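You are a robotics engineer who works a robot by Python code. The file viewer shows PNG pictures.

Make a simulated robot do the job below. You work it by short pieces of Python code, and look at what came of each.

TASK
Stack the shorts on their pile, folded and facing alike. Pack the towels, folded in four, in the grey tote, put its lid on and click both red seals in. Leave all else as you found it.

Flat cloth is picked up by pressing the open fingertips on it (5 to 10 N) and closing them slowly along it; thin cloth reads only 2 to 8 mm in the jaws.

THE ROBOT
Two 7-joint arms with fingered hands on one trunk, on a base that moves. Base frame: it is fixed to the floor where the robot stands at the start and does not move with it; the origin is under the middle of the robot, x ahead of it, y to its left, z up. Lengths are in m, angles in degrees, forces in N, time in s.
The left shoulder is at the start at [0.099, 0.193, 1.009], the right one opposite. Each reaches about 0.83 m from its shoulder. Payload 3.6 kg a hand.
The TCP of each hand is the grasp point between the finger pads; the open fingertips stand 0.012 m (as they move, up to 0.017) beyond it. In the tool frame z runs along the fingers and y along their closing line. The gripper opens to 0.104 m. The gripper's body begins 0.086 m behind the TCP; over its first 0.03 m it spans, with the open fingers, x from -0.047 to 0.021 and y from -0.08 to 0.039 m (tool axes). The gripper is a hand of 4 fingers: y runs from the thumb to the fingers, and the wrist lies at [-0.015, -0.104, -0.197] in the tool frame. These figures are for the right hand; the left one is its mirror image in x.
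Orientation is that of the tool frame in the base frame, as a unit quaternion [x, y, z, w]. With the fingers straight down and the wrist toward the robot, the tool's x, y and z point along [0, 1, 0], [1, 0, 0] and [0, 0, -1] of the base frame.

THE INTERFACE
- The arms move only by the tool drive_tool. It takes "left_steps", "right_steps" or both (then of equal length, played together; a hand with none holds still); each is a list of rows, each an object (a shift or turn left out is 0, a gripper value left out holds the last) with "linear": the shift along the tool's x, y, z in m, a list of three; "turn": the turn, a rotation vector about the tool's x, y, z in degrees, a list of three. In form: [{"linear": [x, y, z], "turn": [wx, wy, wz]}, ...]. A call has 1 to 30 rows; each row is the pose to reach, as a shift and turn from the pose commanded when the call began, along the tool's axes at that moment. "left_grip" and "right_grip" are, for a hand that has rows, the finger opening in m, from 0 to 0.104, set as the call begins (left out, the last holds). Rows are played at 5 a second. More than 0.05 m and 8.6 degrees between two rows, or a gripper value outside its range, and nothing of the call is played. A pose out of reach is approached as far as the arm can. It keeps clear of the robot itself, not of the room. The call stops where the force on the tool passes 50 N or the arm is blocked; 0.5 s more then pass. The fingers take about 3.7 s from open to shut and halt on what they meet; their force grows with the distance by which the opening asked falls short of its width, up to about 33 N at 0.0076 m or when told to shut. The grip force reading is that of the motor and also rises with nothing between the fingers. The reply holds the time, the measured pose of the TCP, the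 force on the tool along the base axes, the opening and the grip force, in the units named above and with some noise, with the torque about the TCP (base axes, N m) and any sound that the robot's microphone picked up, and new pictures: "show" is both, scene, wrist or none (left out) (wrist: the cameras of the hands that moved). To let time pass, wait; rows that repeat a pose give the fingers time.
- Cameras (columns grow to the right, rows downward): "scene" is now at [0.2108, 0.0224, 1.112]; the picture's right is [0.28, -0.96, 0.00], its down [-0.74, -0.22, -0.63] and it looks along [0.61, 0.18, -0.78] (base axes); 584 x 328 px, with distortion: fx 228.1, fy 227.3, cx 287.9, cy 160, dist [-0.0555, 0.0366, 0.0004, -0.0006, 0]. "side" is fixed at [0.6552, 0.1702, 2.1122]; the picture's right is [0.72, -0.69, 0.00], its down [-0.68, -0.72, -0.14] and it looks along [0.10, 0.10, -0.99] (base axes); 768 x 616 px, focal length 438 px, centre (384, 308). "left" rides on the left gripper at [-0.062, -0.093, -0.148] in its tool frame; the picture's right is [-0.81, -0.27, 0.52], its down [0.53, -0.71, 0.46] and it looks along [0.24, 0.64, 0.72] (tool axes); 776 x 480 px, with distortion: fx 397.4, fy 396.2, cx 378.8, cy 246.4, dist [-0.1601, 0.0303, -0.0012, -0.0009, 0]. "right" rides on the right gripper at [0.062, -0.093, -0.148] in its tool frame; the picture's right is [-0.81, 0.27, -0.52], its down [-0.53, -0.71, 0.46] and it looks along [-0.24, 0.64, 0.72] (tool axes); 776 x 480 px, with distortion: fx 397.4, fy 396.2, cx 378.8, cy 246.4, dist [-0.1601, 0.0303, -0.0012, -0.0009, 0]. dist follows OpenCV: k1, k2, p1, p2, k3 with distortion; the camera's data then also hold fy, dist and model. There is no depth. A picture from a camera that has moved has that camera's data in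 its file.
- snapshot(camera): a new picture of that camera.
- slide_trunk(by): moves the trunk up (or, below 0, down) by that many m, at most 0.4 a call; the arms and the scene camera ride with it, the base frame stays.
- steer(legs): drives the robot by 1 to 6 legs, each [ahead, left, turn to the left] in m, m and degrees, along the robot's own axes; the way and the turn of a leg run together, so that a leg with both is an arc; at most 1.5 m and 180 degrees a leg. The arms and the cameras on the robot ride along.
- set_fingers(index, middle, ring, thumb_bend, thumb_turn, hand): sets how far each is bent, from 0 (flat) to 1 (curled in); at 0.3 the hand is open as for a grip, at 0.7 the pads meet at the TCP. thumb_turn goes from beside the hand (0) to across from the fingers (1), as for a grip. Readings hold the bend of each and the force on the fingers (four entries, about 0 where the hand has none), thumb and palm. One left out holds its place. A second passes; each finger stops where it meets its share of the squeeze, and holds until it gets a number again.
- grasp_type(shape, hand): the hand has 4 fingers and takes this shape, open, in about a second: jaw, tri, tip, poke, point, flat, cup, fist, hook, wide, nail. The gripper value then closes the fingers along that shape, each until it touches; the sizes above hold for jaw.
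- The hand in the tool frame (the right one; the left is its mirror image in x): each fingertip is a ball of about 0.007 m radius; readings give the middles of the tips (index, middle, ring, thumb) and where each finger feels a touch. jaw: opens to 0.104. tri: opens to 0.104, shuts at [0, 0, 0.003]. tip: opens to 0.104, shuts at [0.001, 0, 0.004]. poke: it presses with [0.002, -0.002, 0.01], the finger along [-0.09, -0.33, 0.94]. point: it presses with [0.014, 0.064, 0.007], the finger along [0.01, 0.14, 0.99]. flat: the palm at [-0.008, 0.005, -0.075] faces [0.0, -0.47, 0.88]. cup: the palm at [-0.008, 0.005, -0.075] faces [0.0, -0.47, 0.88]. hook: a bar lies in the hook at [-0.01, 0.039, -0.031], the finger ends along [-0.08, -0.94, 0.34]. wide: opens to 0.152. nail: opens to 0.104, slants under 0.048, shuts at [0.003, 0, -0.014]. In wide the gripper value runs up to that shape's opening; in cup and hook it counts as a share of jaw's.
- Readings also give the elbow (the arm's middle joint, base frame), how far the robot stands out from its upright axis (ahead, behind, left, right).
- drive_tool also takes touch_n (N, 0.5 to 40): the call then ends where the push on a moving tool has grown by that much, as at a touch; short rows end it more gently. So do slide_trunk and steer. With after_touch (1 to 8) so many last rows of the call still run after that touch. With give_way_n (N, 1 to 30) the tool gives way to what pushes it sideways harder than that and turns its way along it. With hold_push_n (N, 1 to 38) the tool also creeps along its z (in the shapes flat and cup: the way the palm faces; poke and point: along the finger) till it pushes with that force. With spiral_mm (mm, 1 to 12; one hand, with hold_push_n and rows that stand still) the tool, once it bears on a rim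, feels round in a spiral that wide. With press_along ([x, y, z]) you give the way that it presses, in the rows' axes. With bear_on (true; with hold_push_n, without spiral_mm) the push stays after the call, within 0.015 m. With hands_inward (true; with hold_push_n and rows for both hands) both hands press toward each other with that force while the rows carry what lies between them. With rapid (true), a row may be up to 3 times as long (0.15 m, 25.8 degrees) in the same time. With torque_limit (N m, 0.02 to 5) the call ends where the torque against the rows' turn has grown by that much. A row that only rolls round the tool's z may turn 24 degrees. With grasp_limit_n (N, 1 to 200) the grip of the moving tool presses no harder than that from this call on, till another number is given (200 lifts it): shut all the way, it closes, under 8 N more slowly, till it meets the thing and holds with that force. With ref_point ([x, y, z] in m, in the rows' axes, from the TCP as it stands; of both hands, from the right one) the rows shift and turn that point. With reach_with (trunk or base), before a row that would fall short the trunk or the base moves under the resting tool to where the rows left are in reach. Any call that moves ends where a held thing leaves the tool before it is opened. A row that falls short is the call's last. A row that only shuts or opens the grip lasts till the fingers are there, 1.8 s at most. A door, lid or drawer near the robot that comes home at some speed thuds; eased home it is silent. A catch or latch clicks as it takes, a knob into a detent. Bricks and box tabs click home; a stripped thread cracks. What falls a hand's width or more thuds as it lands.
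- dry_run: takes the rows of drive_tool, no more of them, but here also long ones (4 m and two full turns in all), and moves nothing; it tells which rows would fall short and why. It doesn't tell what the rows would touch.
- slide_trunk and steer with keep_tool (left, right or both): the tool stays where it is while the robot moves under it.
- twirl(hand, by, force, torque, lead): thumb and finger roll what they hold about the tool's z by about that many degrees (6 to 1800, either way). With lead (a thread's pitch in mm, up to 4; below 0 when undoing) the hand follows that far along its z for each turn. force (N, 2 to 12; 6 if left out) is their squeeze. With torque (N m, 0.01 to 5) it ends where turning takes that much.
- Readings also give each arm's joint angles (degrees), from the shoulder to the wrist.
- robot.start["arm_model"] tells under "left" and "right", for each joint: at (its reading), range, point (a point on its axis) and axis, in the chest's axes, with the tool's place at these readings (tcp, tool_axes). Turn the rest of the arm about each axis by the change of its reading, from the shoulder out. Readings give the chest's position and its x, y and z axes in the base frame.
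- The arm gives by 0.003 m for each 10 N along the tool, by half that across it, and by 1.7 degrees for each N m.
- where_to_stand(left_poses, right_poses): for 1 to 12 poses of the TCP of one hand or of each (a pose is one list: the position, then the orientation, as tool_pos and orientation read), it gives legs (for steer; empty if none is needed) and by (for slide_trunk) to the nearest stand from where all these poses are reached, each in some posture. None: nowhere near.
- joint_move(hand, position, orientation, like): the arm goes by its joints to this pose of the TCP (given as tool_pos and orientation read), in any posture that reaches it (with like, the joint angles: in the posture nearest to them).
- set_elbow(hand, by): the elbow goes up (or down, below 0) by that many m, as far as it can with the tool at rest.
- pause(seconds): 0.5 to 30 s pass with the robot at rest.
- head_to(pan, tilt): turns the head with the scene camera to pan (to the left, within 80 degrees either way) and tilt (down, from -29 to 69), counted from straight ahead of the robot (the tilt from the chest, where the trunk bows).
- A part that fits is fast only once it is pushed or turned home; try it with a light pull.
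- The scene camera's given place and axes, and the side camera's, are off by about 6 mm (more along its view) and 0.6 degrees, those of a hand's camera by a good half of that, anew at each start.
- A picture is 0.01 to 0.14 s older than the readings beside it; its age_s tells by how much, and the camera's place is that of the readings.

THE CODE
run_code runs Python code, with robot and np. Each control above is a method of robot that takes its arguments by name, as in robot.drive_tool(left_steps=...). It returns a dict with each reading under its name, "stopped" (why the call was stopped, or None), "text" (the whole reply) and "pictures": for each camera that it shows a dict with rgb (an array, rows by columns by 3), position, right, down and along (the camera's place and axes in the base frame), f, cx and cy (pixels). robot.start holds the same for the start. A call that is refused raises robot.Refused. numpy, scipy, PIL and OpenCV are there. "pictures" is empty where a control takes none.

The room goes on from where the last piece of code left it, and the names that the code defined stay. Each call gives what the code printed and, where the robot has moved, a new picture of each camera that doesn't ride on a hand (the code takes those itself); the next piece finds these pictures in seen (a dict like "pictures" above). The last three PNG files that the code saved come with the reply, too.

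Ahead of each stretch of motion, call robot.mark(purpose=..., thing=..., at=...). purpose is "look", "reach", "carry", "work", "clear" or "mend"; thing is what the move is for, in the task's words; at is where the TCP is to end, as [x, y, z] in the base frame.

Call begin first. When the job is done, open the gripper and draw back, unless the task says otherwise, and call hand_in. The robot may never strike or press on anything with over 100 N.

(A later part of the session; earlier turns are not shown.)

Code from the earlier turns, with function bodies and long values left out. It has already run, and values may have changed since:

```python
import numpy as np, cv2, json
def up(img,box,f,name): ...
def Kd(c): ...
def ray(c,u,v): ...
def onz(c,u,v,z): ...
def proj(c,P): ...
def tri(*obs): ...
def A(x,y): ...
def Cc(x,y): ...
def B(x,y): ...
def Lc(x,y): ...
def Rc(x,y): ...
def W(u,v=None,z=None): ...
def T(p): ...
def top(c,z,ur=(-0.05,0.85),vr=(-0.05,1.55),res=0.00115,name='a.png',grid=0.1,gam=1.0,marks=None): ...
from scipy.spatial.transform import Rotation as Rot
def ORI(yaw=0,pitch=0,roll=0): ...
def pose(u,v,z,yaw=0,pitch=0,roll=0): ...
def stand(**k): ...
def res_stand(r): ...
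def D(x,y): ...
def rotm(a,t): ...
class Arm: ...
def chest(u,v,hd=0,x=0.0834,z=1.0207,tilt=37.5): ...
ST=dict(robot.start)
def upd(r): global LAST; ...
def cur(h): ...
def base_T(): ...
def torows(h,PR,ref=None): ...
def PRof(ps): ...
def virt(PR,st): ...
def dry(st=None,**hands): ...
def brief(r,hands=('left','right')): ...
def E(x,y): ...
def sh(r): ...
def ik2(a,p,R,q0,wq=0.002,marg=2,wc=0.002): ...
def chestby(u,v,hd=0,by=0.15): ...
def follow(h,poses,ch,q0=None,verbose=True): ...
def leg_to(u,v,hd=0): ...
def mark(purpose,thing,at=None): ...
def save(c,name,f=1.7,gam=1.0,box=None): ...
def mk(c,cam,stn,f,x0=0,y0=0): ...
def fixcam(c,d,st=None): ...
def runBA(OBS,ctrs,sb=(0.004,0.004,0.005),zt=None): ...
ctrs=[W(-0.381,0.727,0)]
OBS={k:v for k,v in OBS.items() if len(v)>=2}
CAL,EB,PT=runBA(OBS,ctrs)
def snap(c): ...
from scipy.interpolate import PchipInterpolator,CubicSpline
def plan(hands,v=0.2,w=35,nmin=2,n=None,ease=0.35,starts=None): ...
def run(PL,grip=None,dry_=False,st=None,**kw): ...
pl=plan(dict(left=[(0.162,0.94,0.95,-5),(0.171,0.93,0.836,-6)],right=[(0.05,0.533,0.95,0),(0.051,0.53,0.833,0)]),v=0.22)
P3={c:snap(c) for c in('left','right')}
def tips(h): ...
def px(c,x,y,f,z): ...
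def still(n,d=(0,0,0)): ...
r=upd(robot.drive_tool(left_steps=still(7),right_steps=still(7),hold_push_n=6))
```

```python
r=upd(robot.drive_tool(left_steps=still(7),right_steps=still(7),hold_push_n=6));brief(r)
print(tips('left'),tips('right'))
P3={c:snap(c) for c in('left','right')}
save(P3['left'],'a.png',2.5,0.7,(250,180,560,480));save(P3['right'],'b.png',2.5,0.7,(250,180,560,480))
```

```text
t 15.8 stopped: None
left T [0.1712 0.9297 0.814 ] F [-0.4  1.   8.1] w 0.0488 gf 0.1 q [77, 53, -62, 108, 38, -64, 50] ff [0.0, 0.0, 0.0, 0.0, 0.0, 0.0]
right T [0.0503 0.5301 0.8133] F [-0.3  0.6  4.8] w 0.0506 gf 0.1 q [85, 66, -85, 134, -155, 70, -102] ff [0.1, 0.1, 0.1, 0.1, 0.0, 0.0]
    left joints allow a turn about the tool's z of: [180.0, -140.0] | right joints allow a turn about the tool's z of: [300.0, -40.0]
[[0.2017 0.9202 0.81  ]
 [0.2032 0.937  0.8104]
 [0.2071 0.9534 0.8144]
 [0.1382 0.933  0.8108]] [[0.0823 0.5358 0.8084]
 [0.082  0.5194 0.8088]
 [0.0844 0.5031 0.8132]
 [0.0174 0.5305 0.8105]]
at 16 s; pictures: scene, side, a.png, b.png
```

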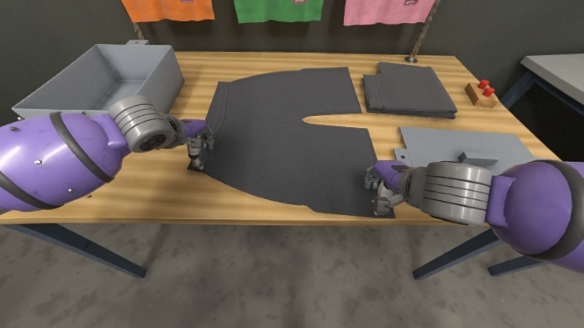

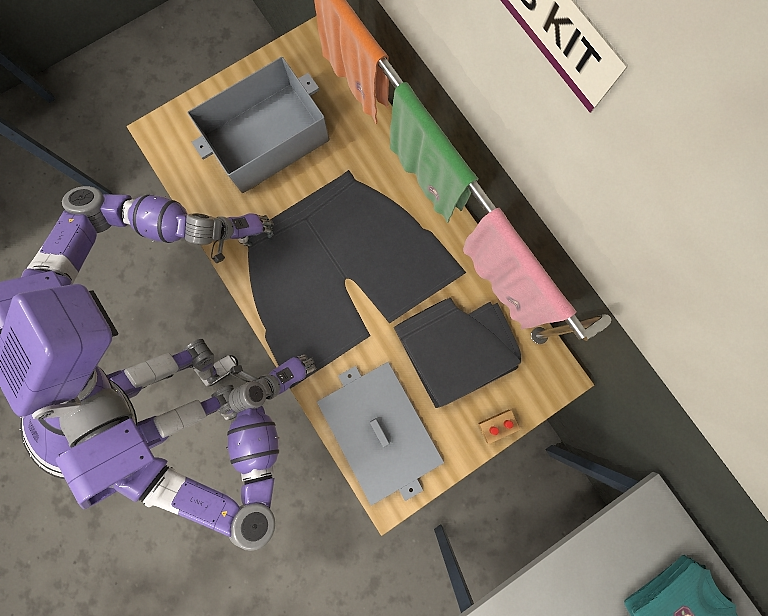

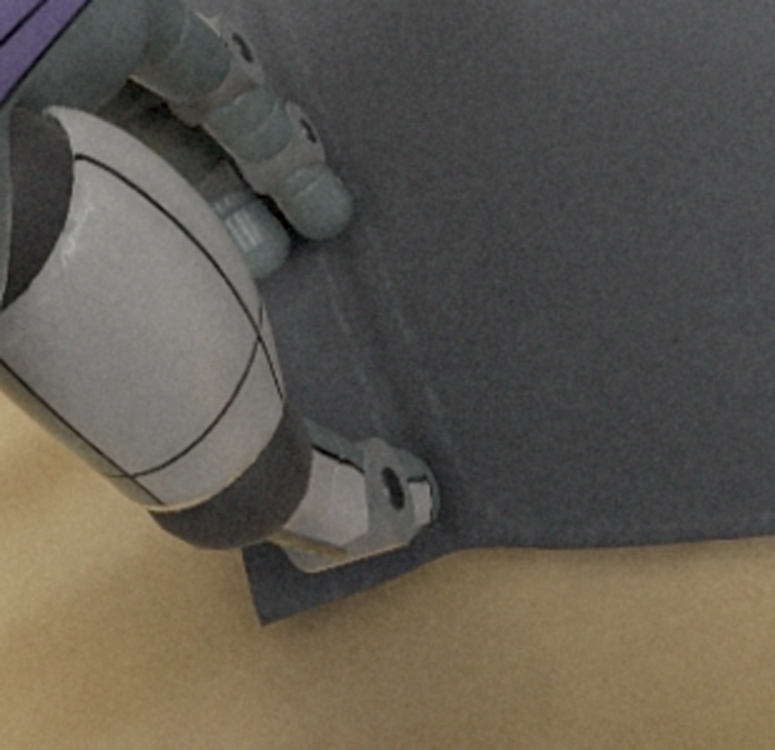

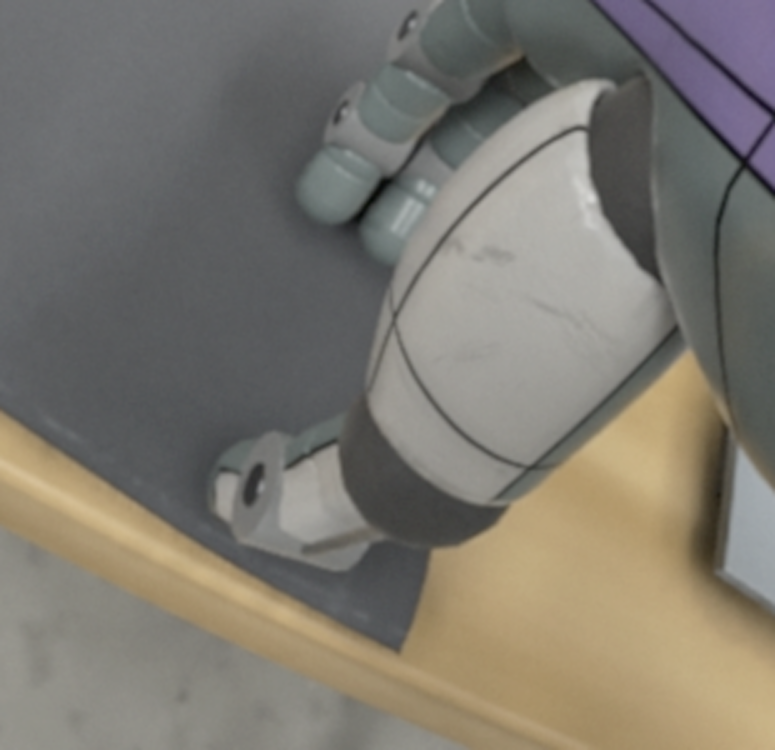

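```python
mark('work','shorts',(0.171,0.93,0.814))
r=upd(robot.drive_tool(left_steps=still(11),right_steps=still(11),hold_push_n=7,left_grip=0,right_grip=0));brief(r)
print(tips('left'),tips('right'))
P3={c:snap(c) for c in('left','right')}
save(P3['left'],'a.png',2.5,0.7,(250,180,560,480));save(P3['right'],'b.png',2.5,0.7,(250,180,560,480))
```

```text
t 21.0 stopped: None
left T [0.1705 0.9281 0.8148] F [-0.2 -1.4  6.7] w 0.0 gf 32.9 q [77, 54, -62, 108, 38, -63, 50] ff [0.1, 0.1, 0.0, 0.1, 0.0, 0.0]
right T [0.0512 0.5307 0.8148] F [0.2 0.3 7.9] w 0.0 gf 32.9 q [85, 66, -85, 134, -155, 70, -102] ff [0.0, 0.1, 0.0, 0.0, 0.1, 0.0]
    left joints allow a turn about the tool's z of: [180.0, -140.0] | right joints allow a turn about the tool's z of: [300.0, -40.0]
[[0.1752 0.9202 0.81  ]
 [0.1777 0.9414 0.811 ]
 [0.1734 0.9559 0.8155]
 [0.16   0.9281 0.8106]] [[0.0592 0.5371 0.8103]
 [0.0568 0.5253 0.811 ]
 [0.0509 0.5034 0.8131]
 [0.0428 0.533  0.8124]]
at 21 s; pictures: scene, side, a.png, b.png
```

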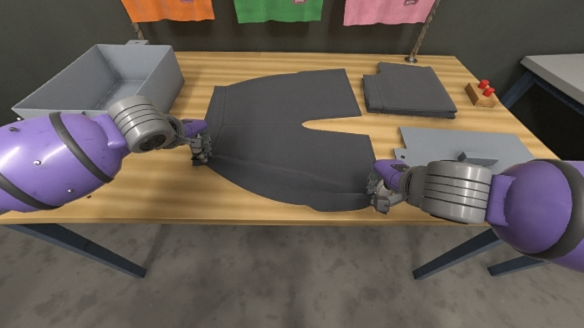

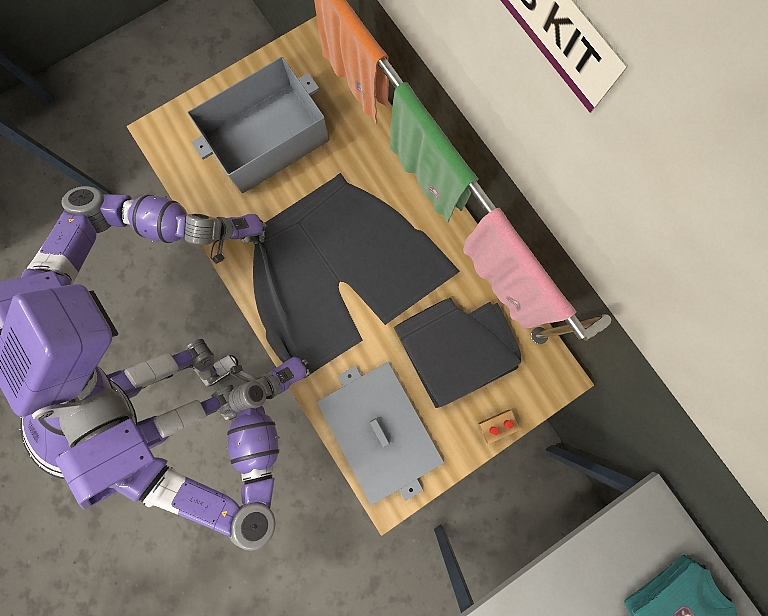

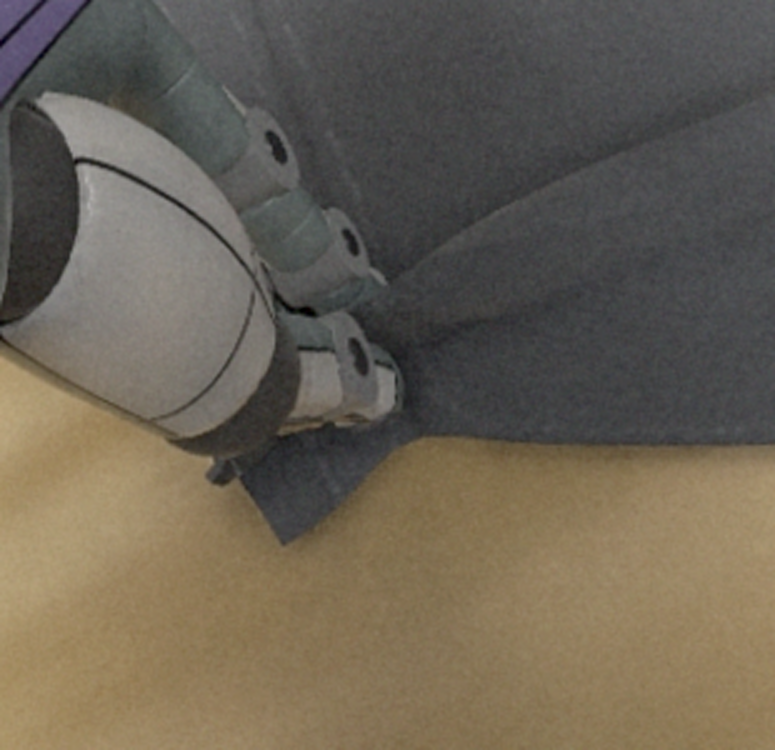

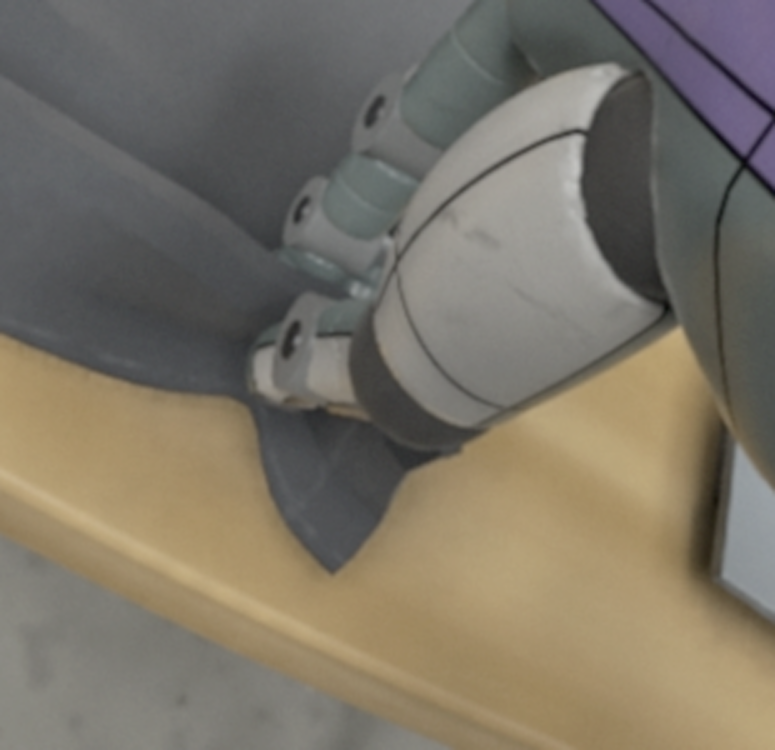

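```python
def tv(name='a.png',z=0.803,ur=(-0.02,0.72),vr=(0.1,1.1),res=0.0008,gam=0.6,**k):
    c=snap('side');top(c,z,ur,vr,res,name,0.05,gam,**k);return c
tv()
pl=plan(dict(left=[(0.175,0.928,0.86,-5),(0.21,0.928,0.92,-3),(0.27,0.928,0.945,0)],right=[(0.06,0.531,0.89,0),(0.11,0.531,0.98,0),(0.19,0.531,1.03,0)]),v=0.14)
print(len(pl['left']),run(pl,dry_=True))
```

```text
12 every row is in reach
at 21 s; pictures: scene, side, a.png
```

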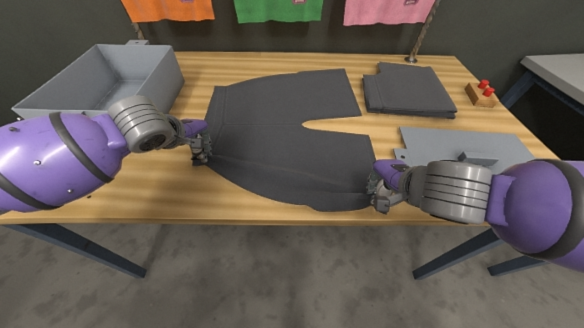

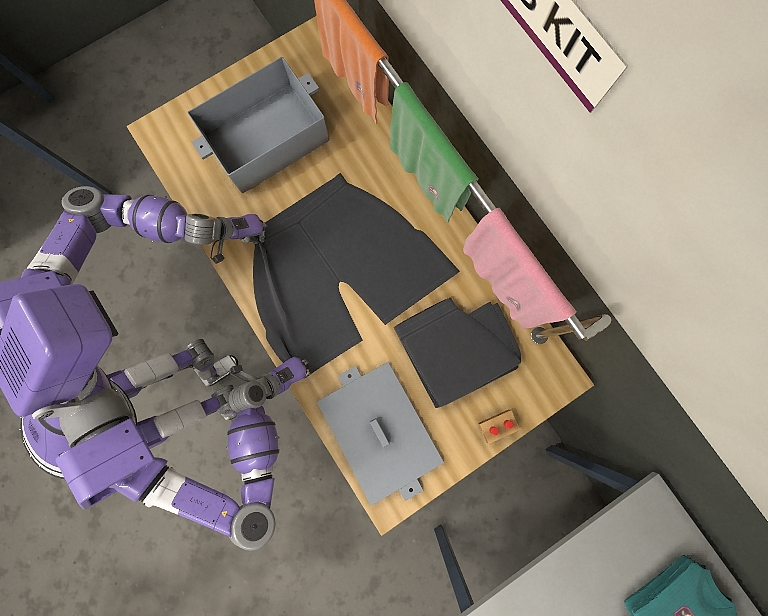

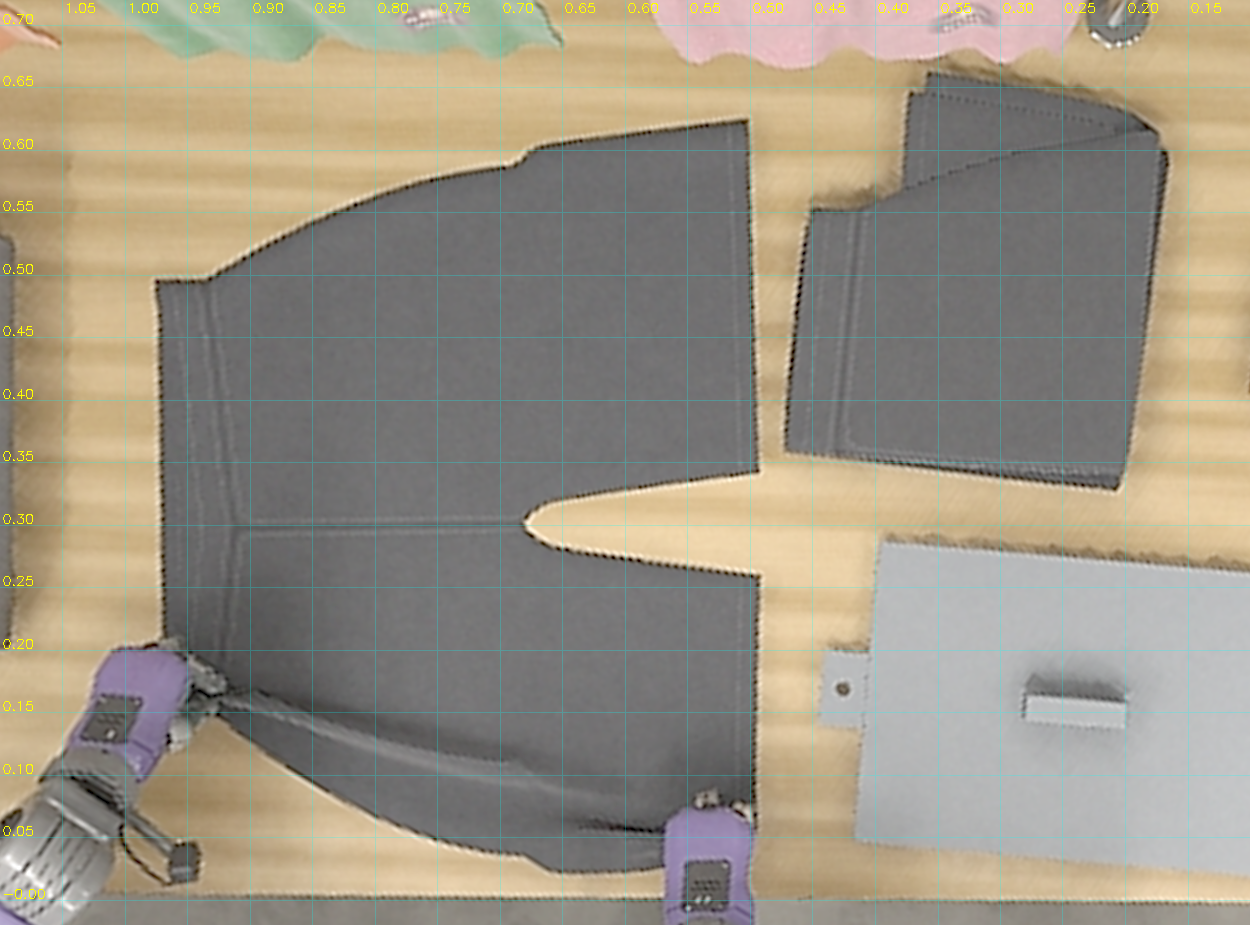

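```python
mark('work','shorts',(0.205,0.928,0.882))
pl=plan(dict(left=[(0.176,0.928,0.845,-5),(0.205,0.928,0.882,-2)],right=[(0.075,0.531,0.90,0),(0.185,0.531,1.005,0)]),v=0.13)
print(len(pl['left']))
r=run(pl)
P3={c:snap(c) for c in('left','right')}
save(P3['left'],'a.png',1.3,0.7);save(P3['right'],'b.png',1.3,0.7)
```

```text
11
t 24.4 stopped: None
left T [0.2057 0.9298 0.8776] F [-0.1 -1.6  0.1] w 0.0 gf 33.2 q [85, 50, -58, 104, 44, -73, 47] ff [0.0, 0.1, 0.0, 0.0, 0.1, 0.0]
right T [0.1857 0.53   0.9999] F [ 0.7  2.2 -1.1] w 0.0 gf 33.1 q [111, 53, -71, 110, -120, 82, -125] ff [0.1, 0.0, 0.0, 0.0, 0.0, 0.1]
    left joints allow a turn about the tool's z of: [130.0, -150.0] | right joints allow a turn about the tool's z of: [150.0, -30.0]
at 24 s; pictures: scene, side, a.png, b.png
```

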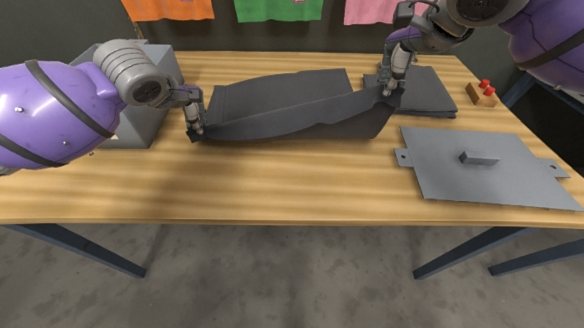

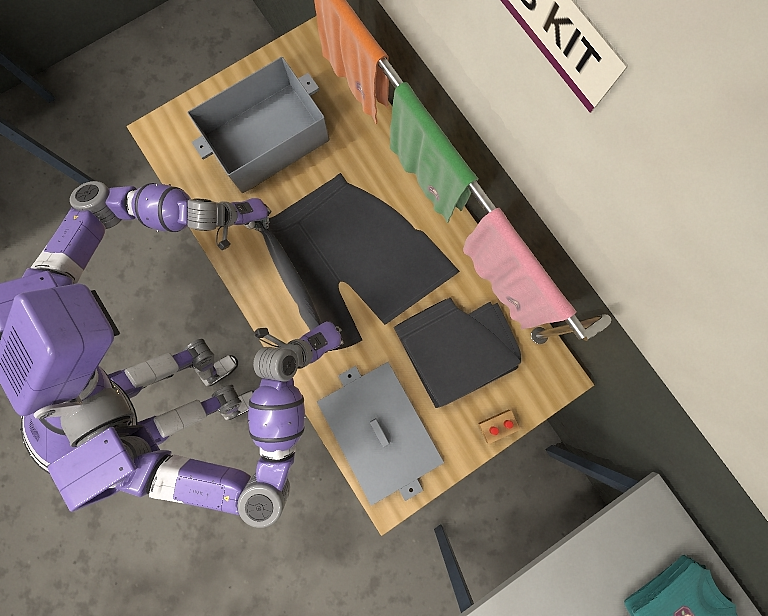

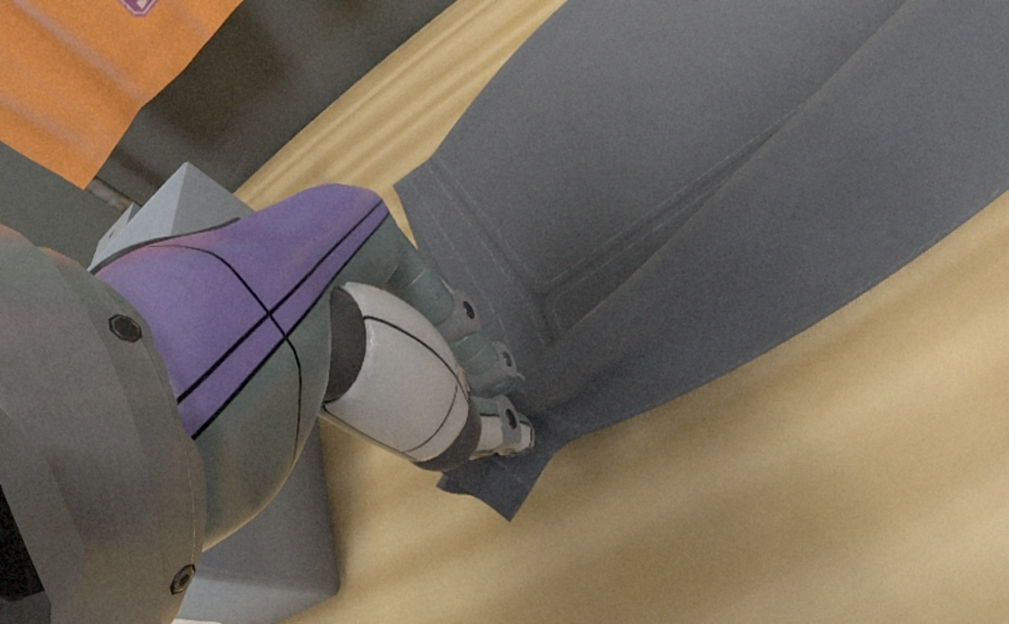

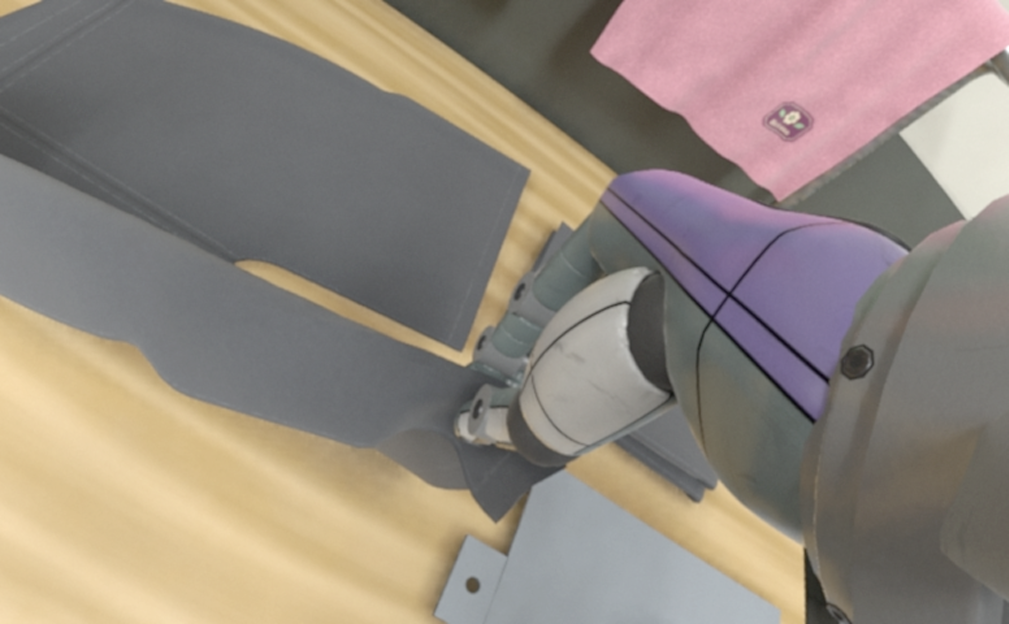

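```python
mark('work','shorts',(0.39,0.928,0.878))
r=upd(robot.steer(legs=[leg_to(-0.195,0.727,0)]));brief(r);print(base_T())
P3={c:snap(c) for c in('left','right')}
save(P3['left'],'a.png',1.3,0.7);save(P3['right'],'b.png',1.3,0.7);tv('c.png');
```

```text
t 26.3 stopped: None
left T [0.3902 0.9349 0.8779] F [-0.2 -1.4 -0.1] w 0.0 gf 32.6 q [85, 50, -58, 104, 44, -73, 47] ff [0.1, 0.0, 0.0, 0.0, 0.0, 0.0]
right T [0.373  0.5349 1.    ] F [ 0.3  1.6 -1.2] w 0.0 gf 32.9 q [112, 53, -71, 110, -120, 82, -125] ff [0.1, 0.0, 0.0, 0.1, 0.0, 0.0]
[-0.189464    0.72552224  0.1       ]
at 27 s; pictures: scene, side, a.png, b.png, c.png
```

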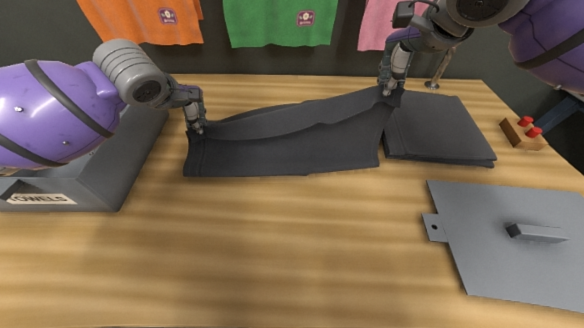

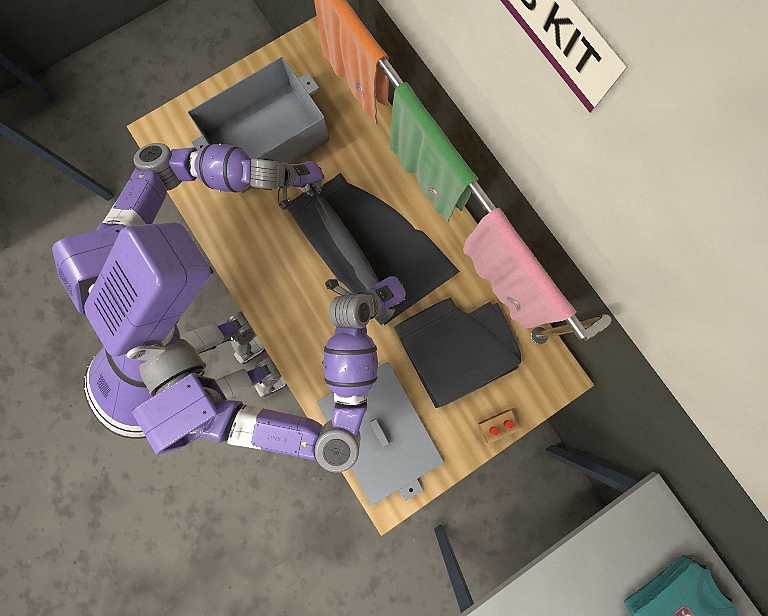

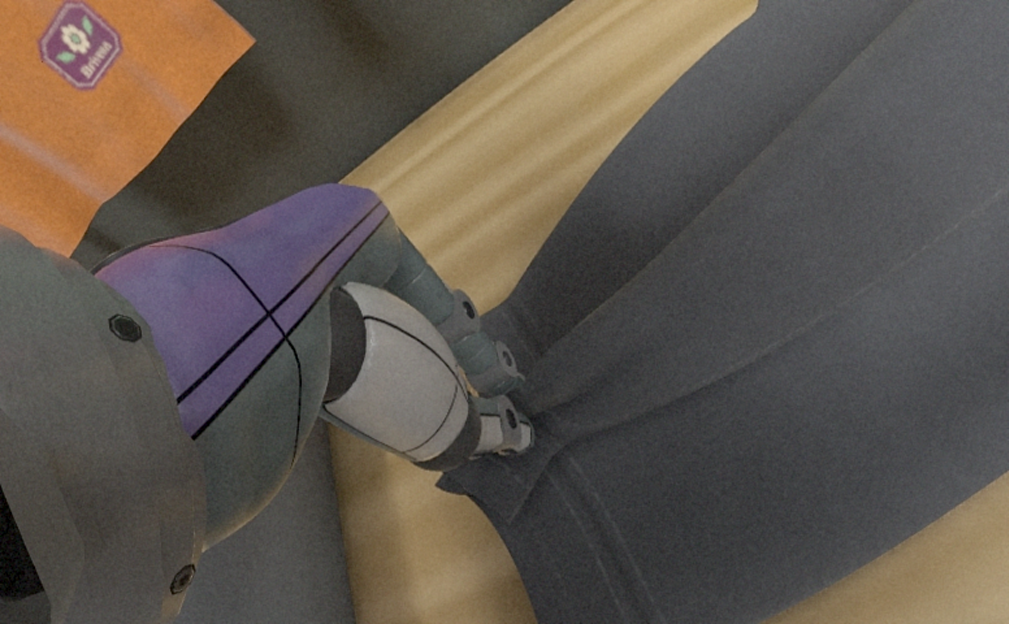

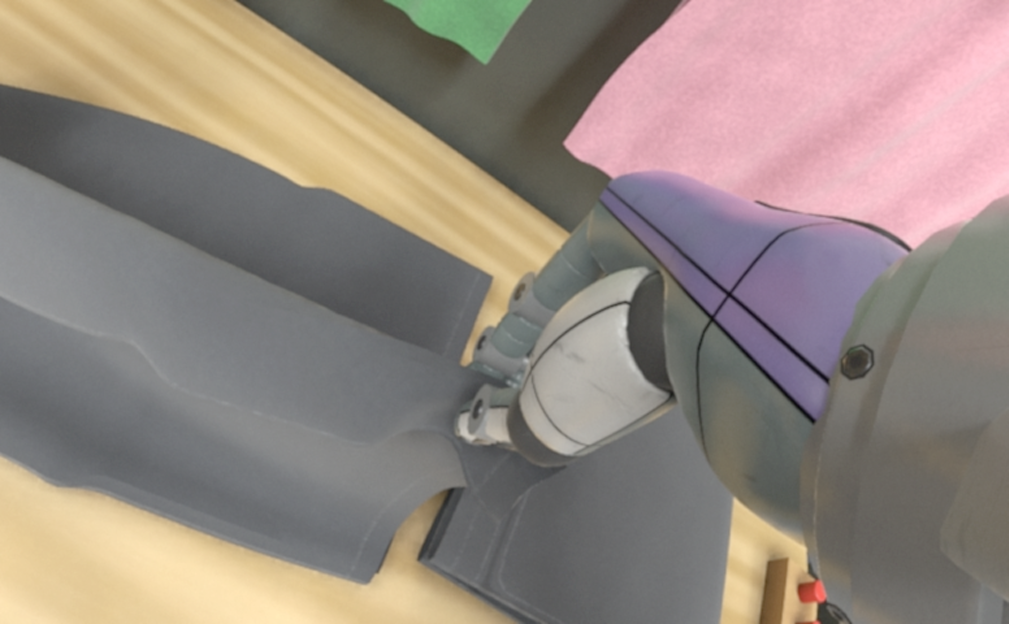

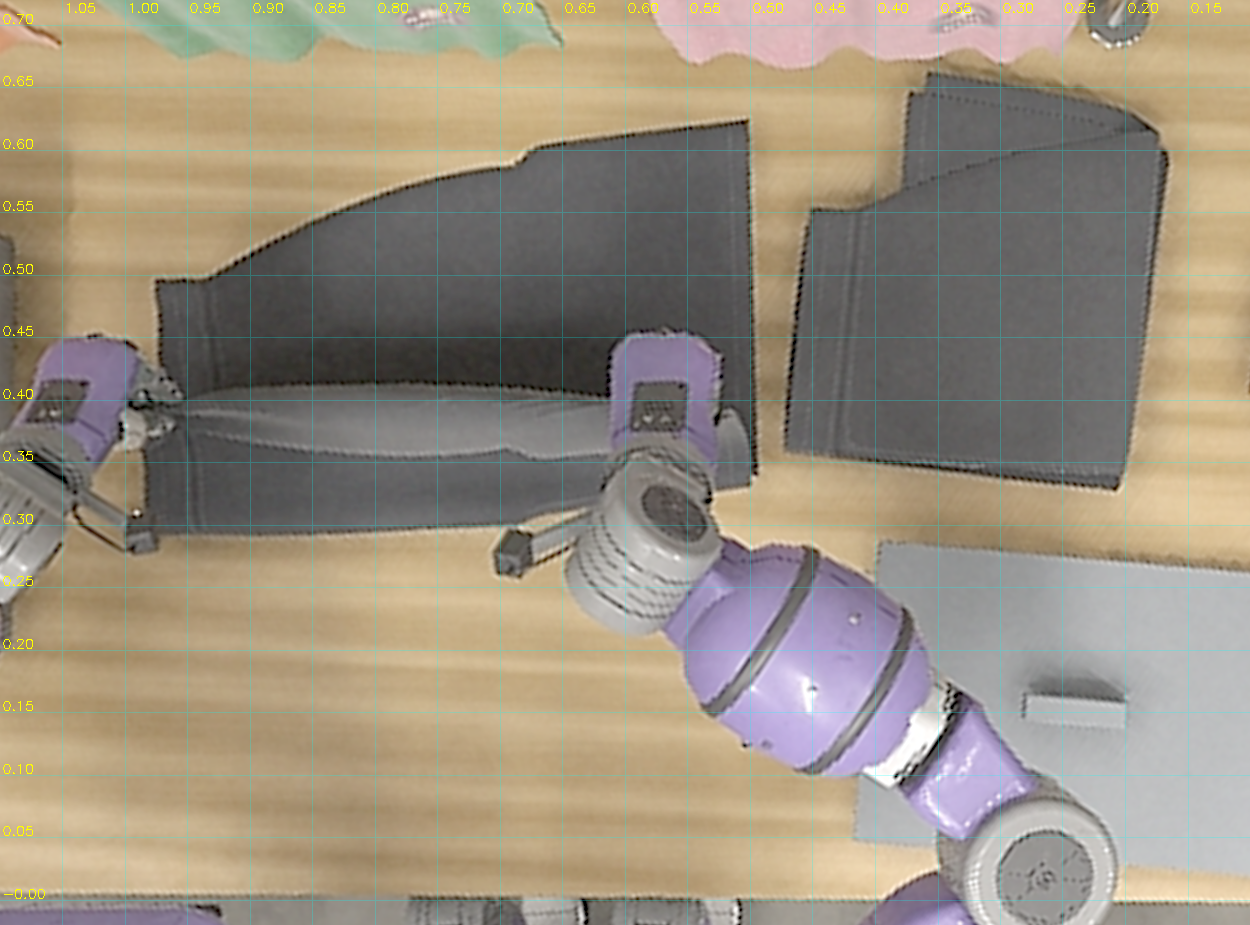

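```python
def base_T():
    ax=np.array(ST['chest axes']);c=np.array(ST['chest position']);hd=np.degrees(np.arctan2(-ax[1][0],ax[1][1]))
    by=0.3-ST['trunk travel left (down, up)'][1];x=0.0834+by/0.15*(0.0559-0.0834)
    p=T(c-x*np.array([np.cos(np.radians(hd)),np.sin(np.radians(hd)),0]));return np.array([p[0],p[1],hd+10])
print(base_T())
for pr in (-15,-8,0):
    pl=plan(dict(left=[(0.41,0.935,0.862,2,-8),(0.425,0.935,0.832,5,-20)],right=[(0.48,0.538,0.945,2,pr/2),(0.548,0.541,0.835,3,pr)]),v=0.13)
    t=run(pl,dry_=True);print(pr,len(pl['left']),t)
    if t.startswith('every'): break
if t.startswith('every'):
    mark('work','shorts',(0.425,0.935,0.832))
    r=run(pl)
    P3={c:snap(c) for c in('left','right')}
    save(P3['left'],'a.png',1.3,0.7);save(P3['right'],'b.png',1.3,0.7);tv('c.png');
```

```text
[-0.19266408  0.72787678  0.06669967]
-15 12 right hand would fall short: row 11, 12 (row 11: joint 7 at its end (1 is at the shoulder); short by 0.018 m and 1.0 degrees; the last pose is in reach with the trunk moved by -0.1 m
-8 12 every row is in reach
t 30.0 stopped: None
left T [0.4248 0.9349 0.8327] F [-0.   0.2 -0.2] w 0.0 gf 33.5 q [92, 33, -60, 71, 54, -81, 36] ff [0.0, 0.1, 0.1, 0.1, 0.0, 0.0]
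right T [0.5473 0.5406 0.8358] F [ 0.1  0.5 -0.3] w 0.0 gf 32.7 q [106, 10, -72, 20, -112, 54, -174] ff [0.1, 0.1, 0.0, 0.1, 0.0, 0.0]
    left joints allow a turn about the tool's z of: [60.0, -70.0] | right joints allow a turn about the tool's z of: [20.0, 0.0]
at 30 s; pictures: scene, side, a.png, b.png, c.png
```

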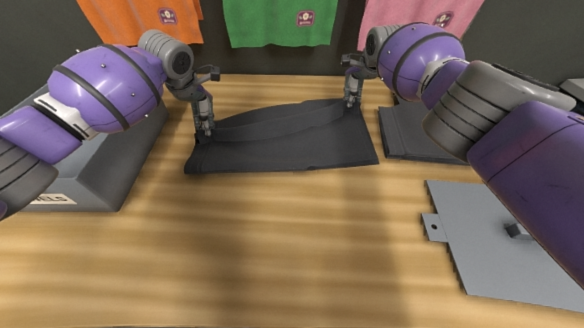

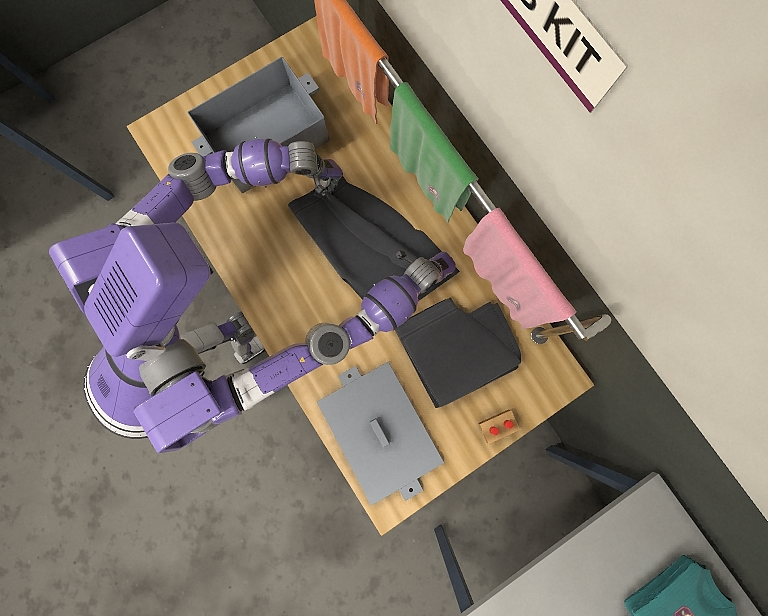

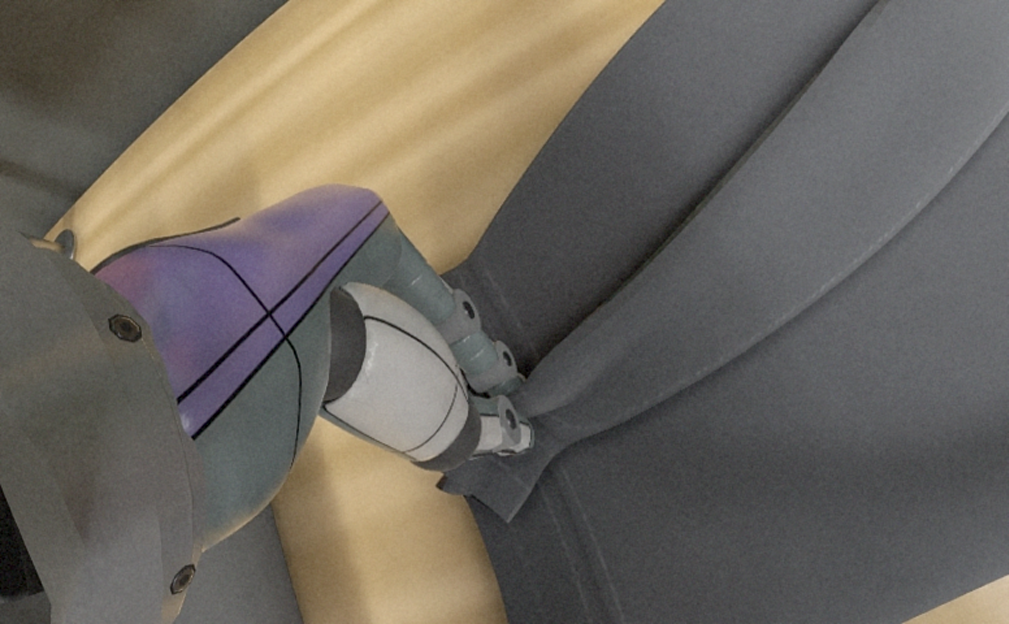

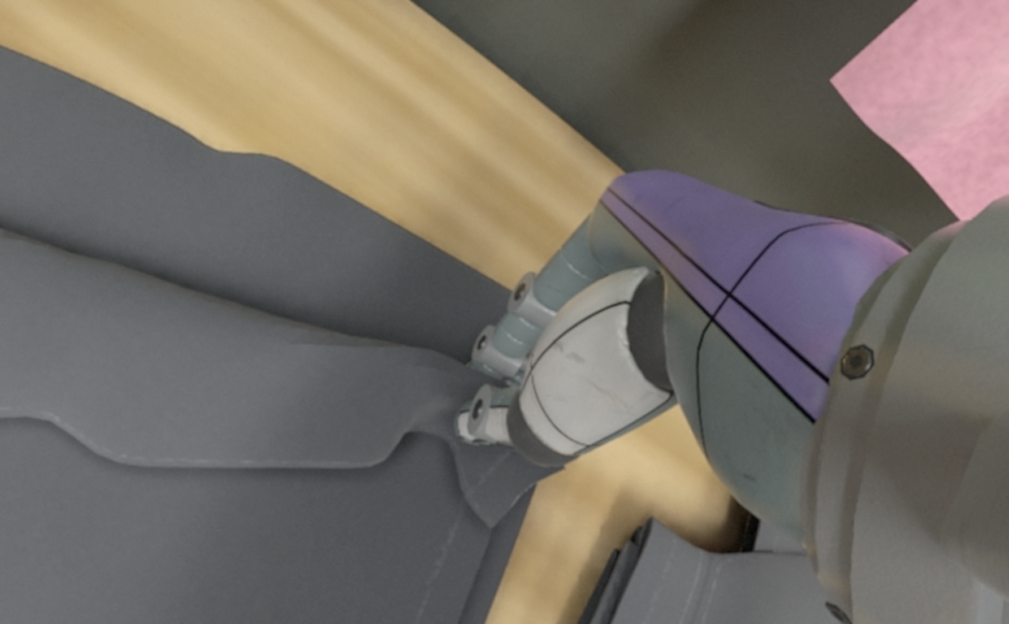

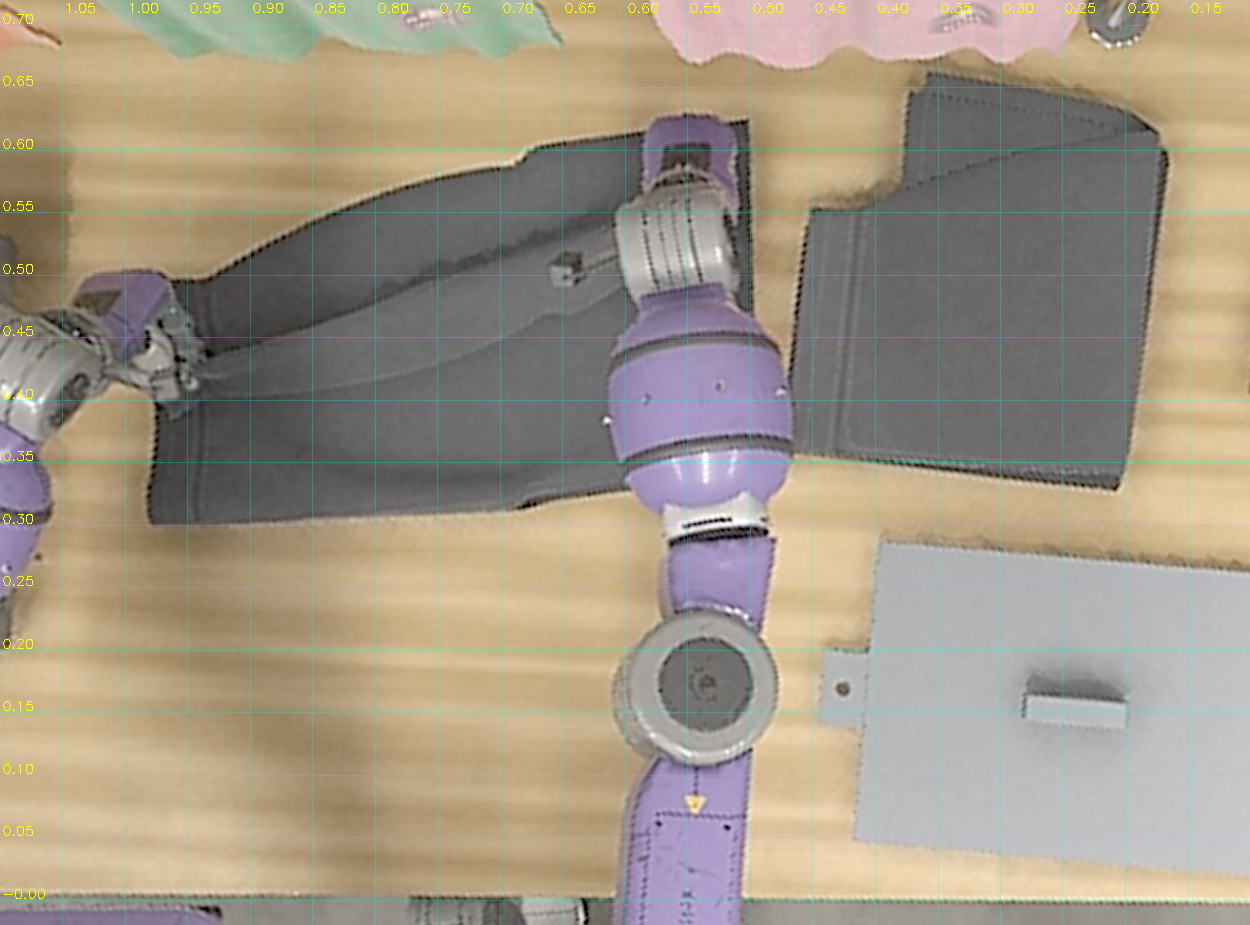

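```python
mark('clear','shorts',(0.43,0.935,0.845))
pl=plan(dict(left=[(0.43,0.935,0.84,5,-20)],right=[(0.548,0.541,0.842,2,-6)]),n=7)
r=run(pl,grip=dict(left=0.04,right=0.04))
P3={c:snap(c) for c in('left','right')}
save(P3['left'],'a.png',1.3,0.7);save(P3['right'],'b.png',1.3,0.7);tv('c.png');
```

```text
t 32.3 stopped: None
left T [0.4295 0.9343 0.8395] F [-0.3  0.5 -0.2] w 0.0409 gf 0.1 q [93, 32, -60, 70, 54, -82, 35] ff [0.0, 0.0, 0.1, 0.1, 0.0, 0.0]
right T [0.5485 0.5414 0.8412] F [ 0.3  0.2 -0.3] w 0.0409 gf 0.1 q [107, 16, -81, 32, -110, 52, -163] ff [0.0, 0.0, 0.0, 0.0, 0.0, 0.0]
    left joints allow a turn about the tool's z of: [60.0, -70.0] | right joints allow a turn about the tool's z of: [30.0, 0.0]
at 32 s; pictures: scene, side, a.png, b.png, c.png
```

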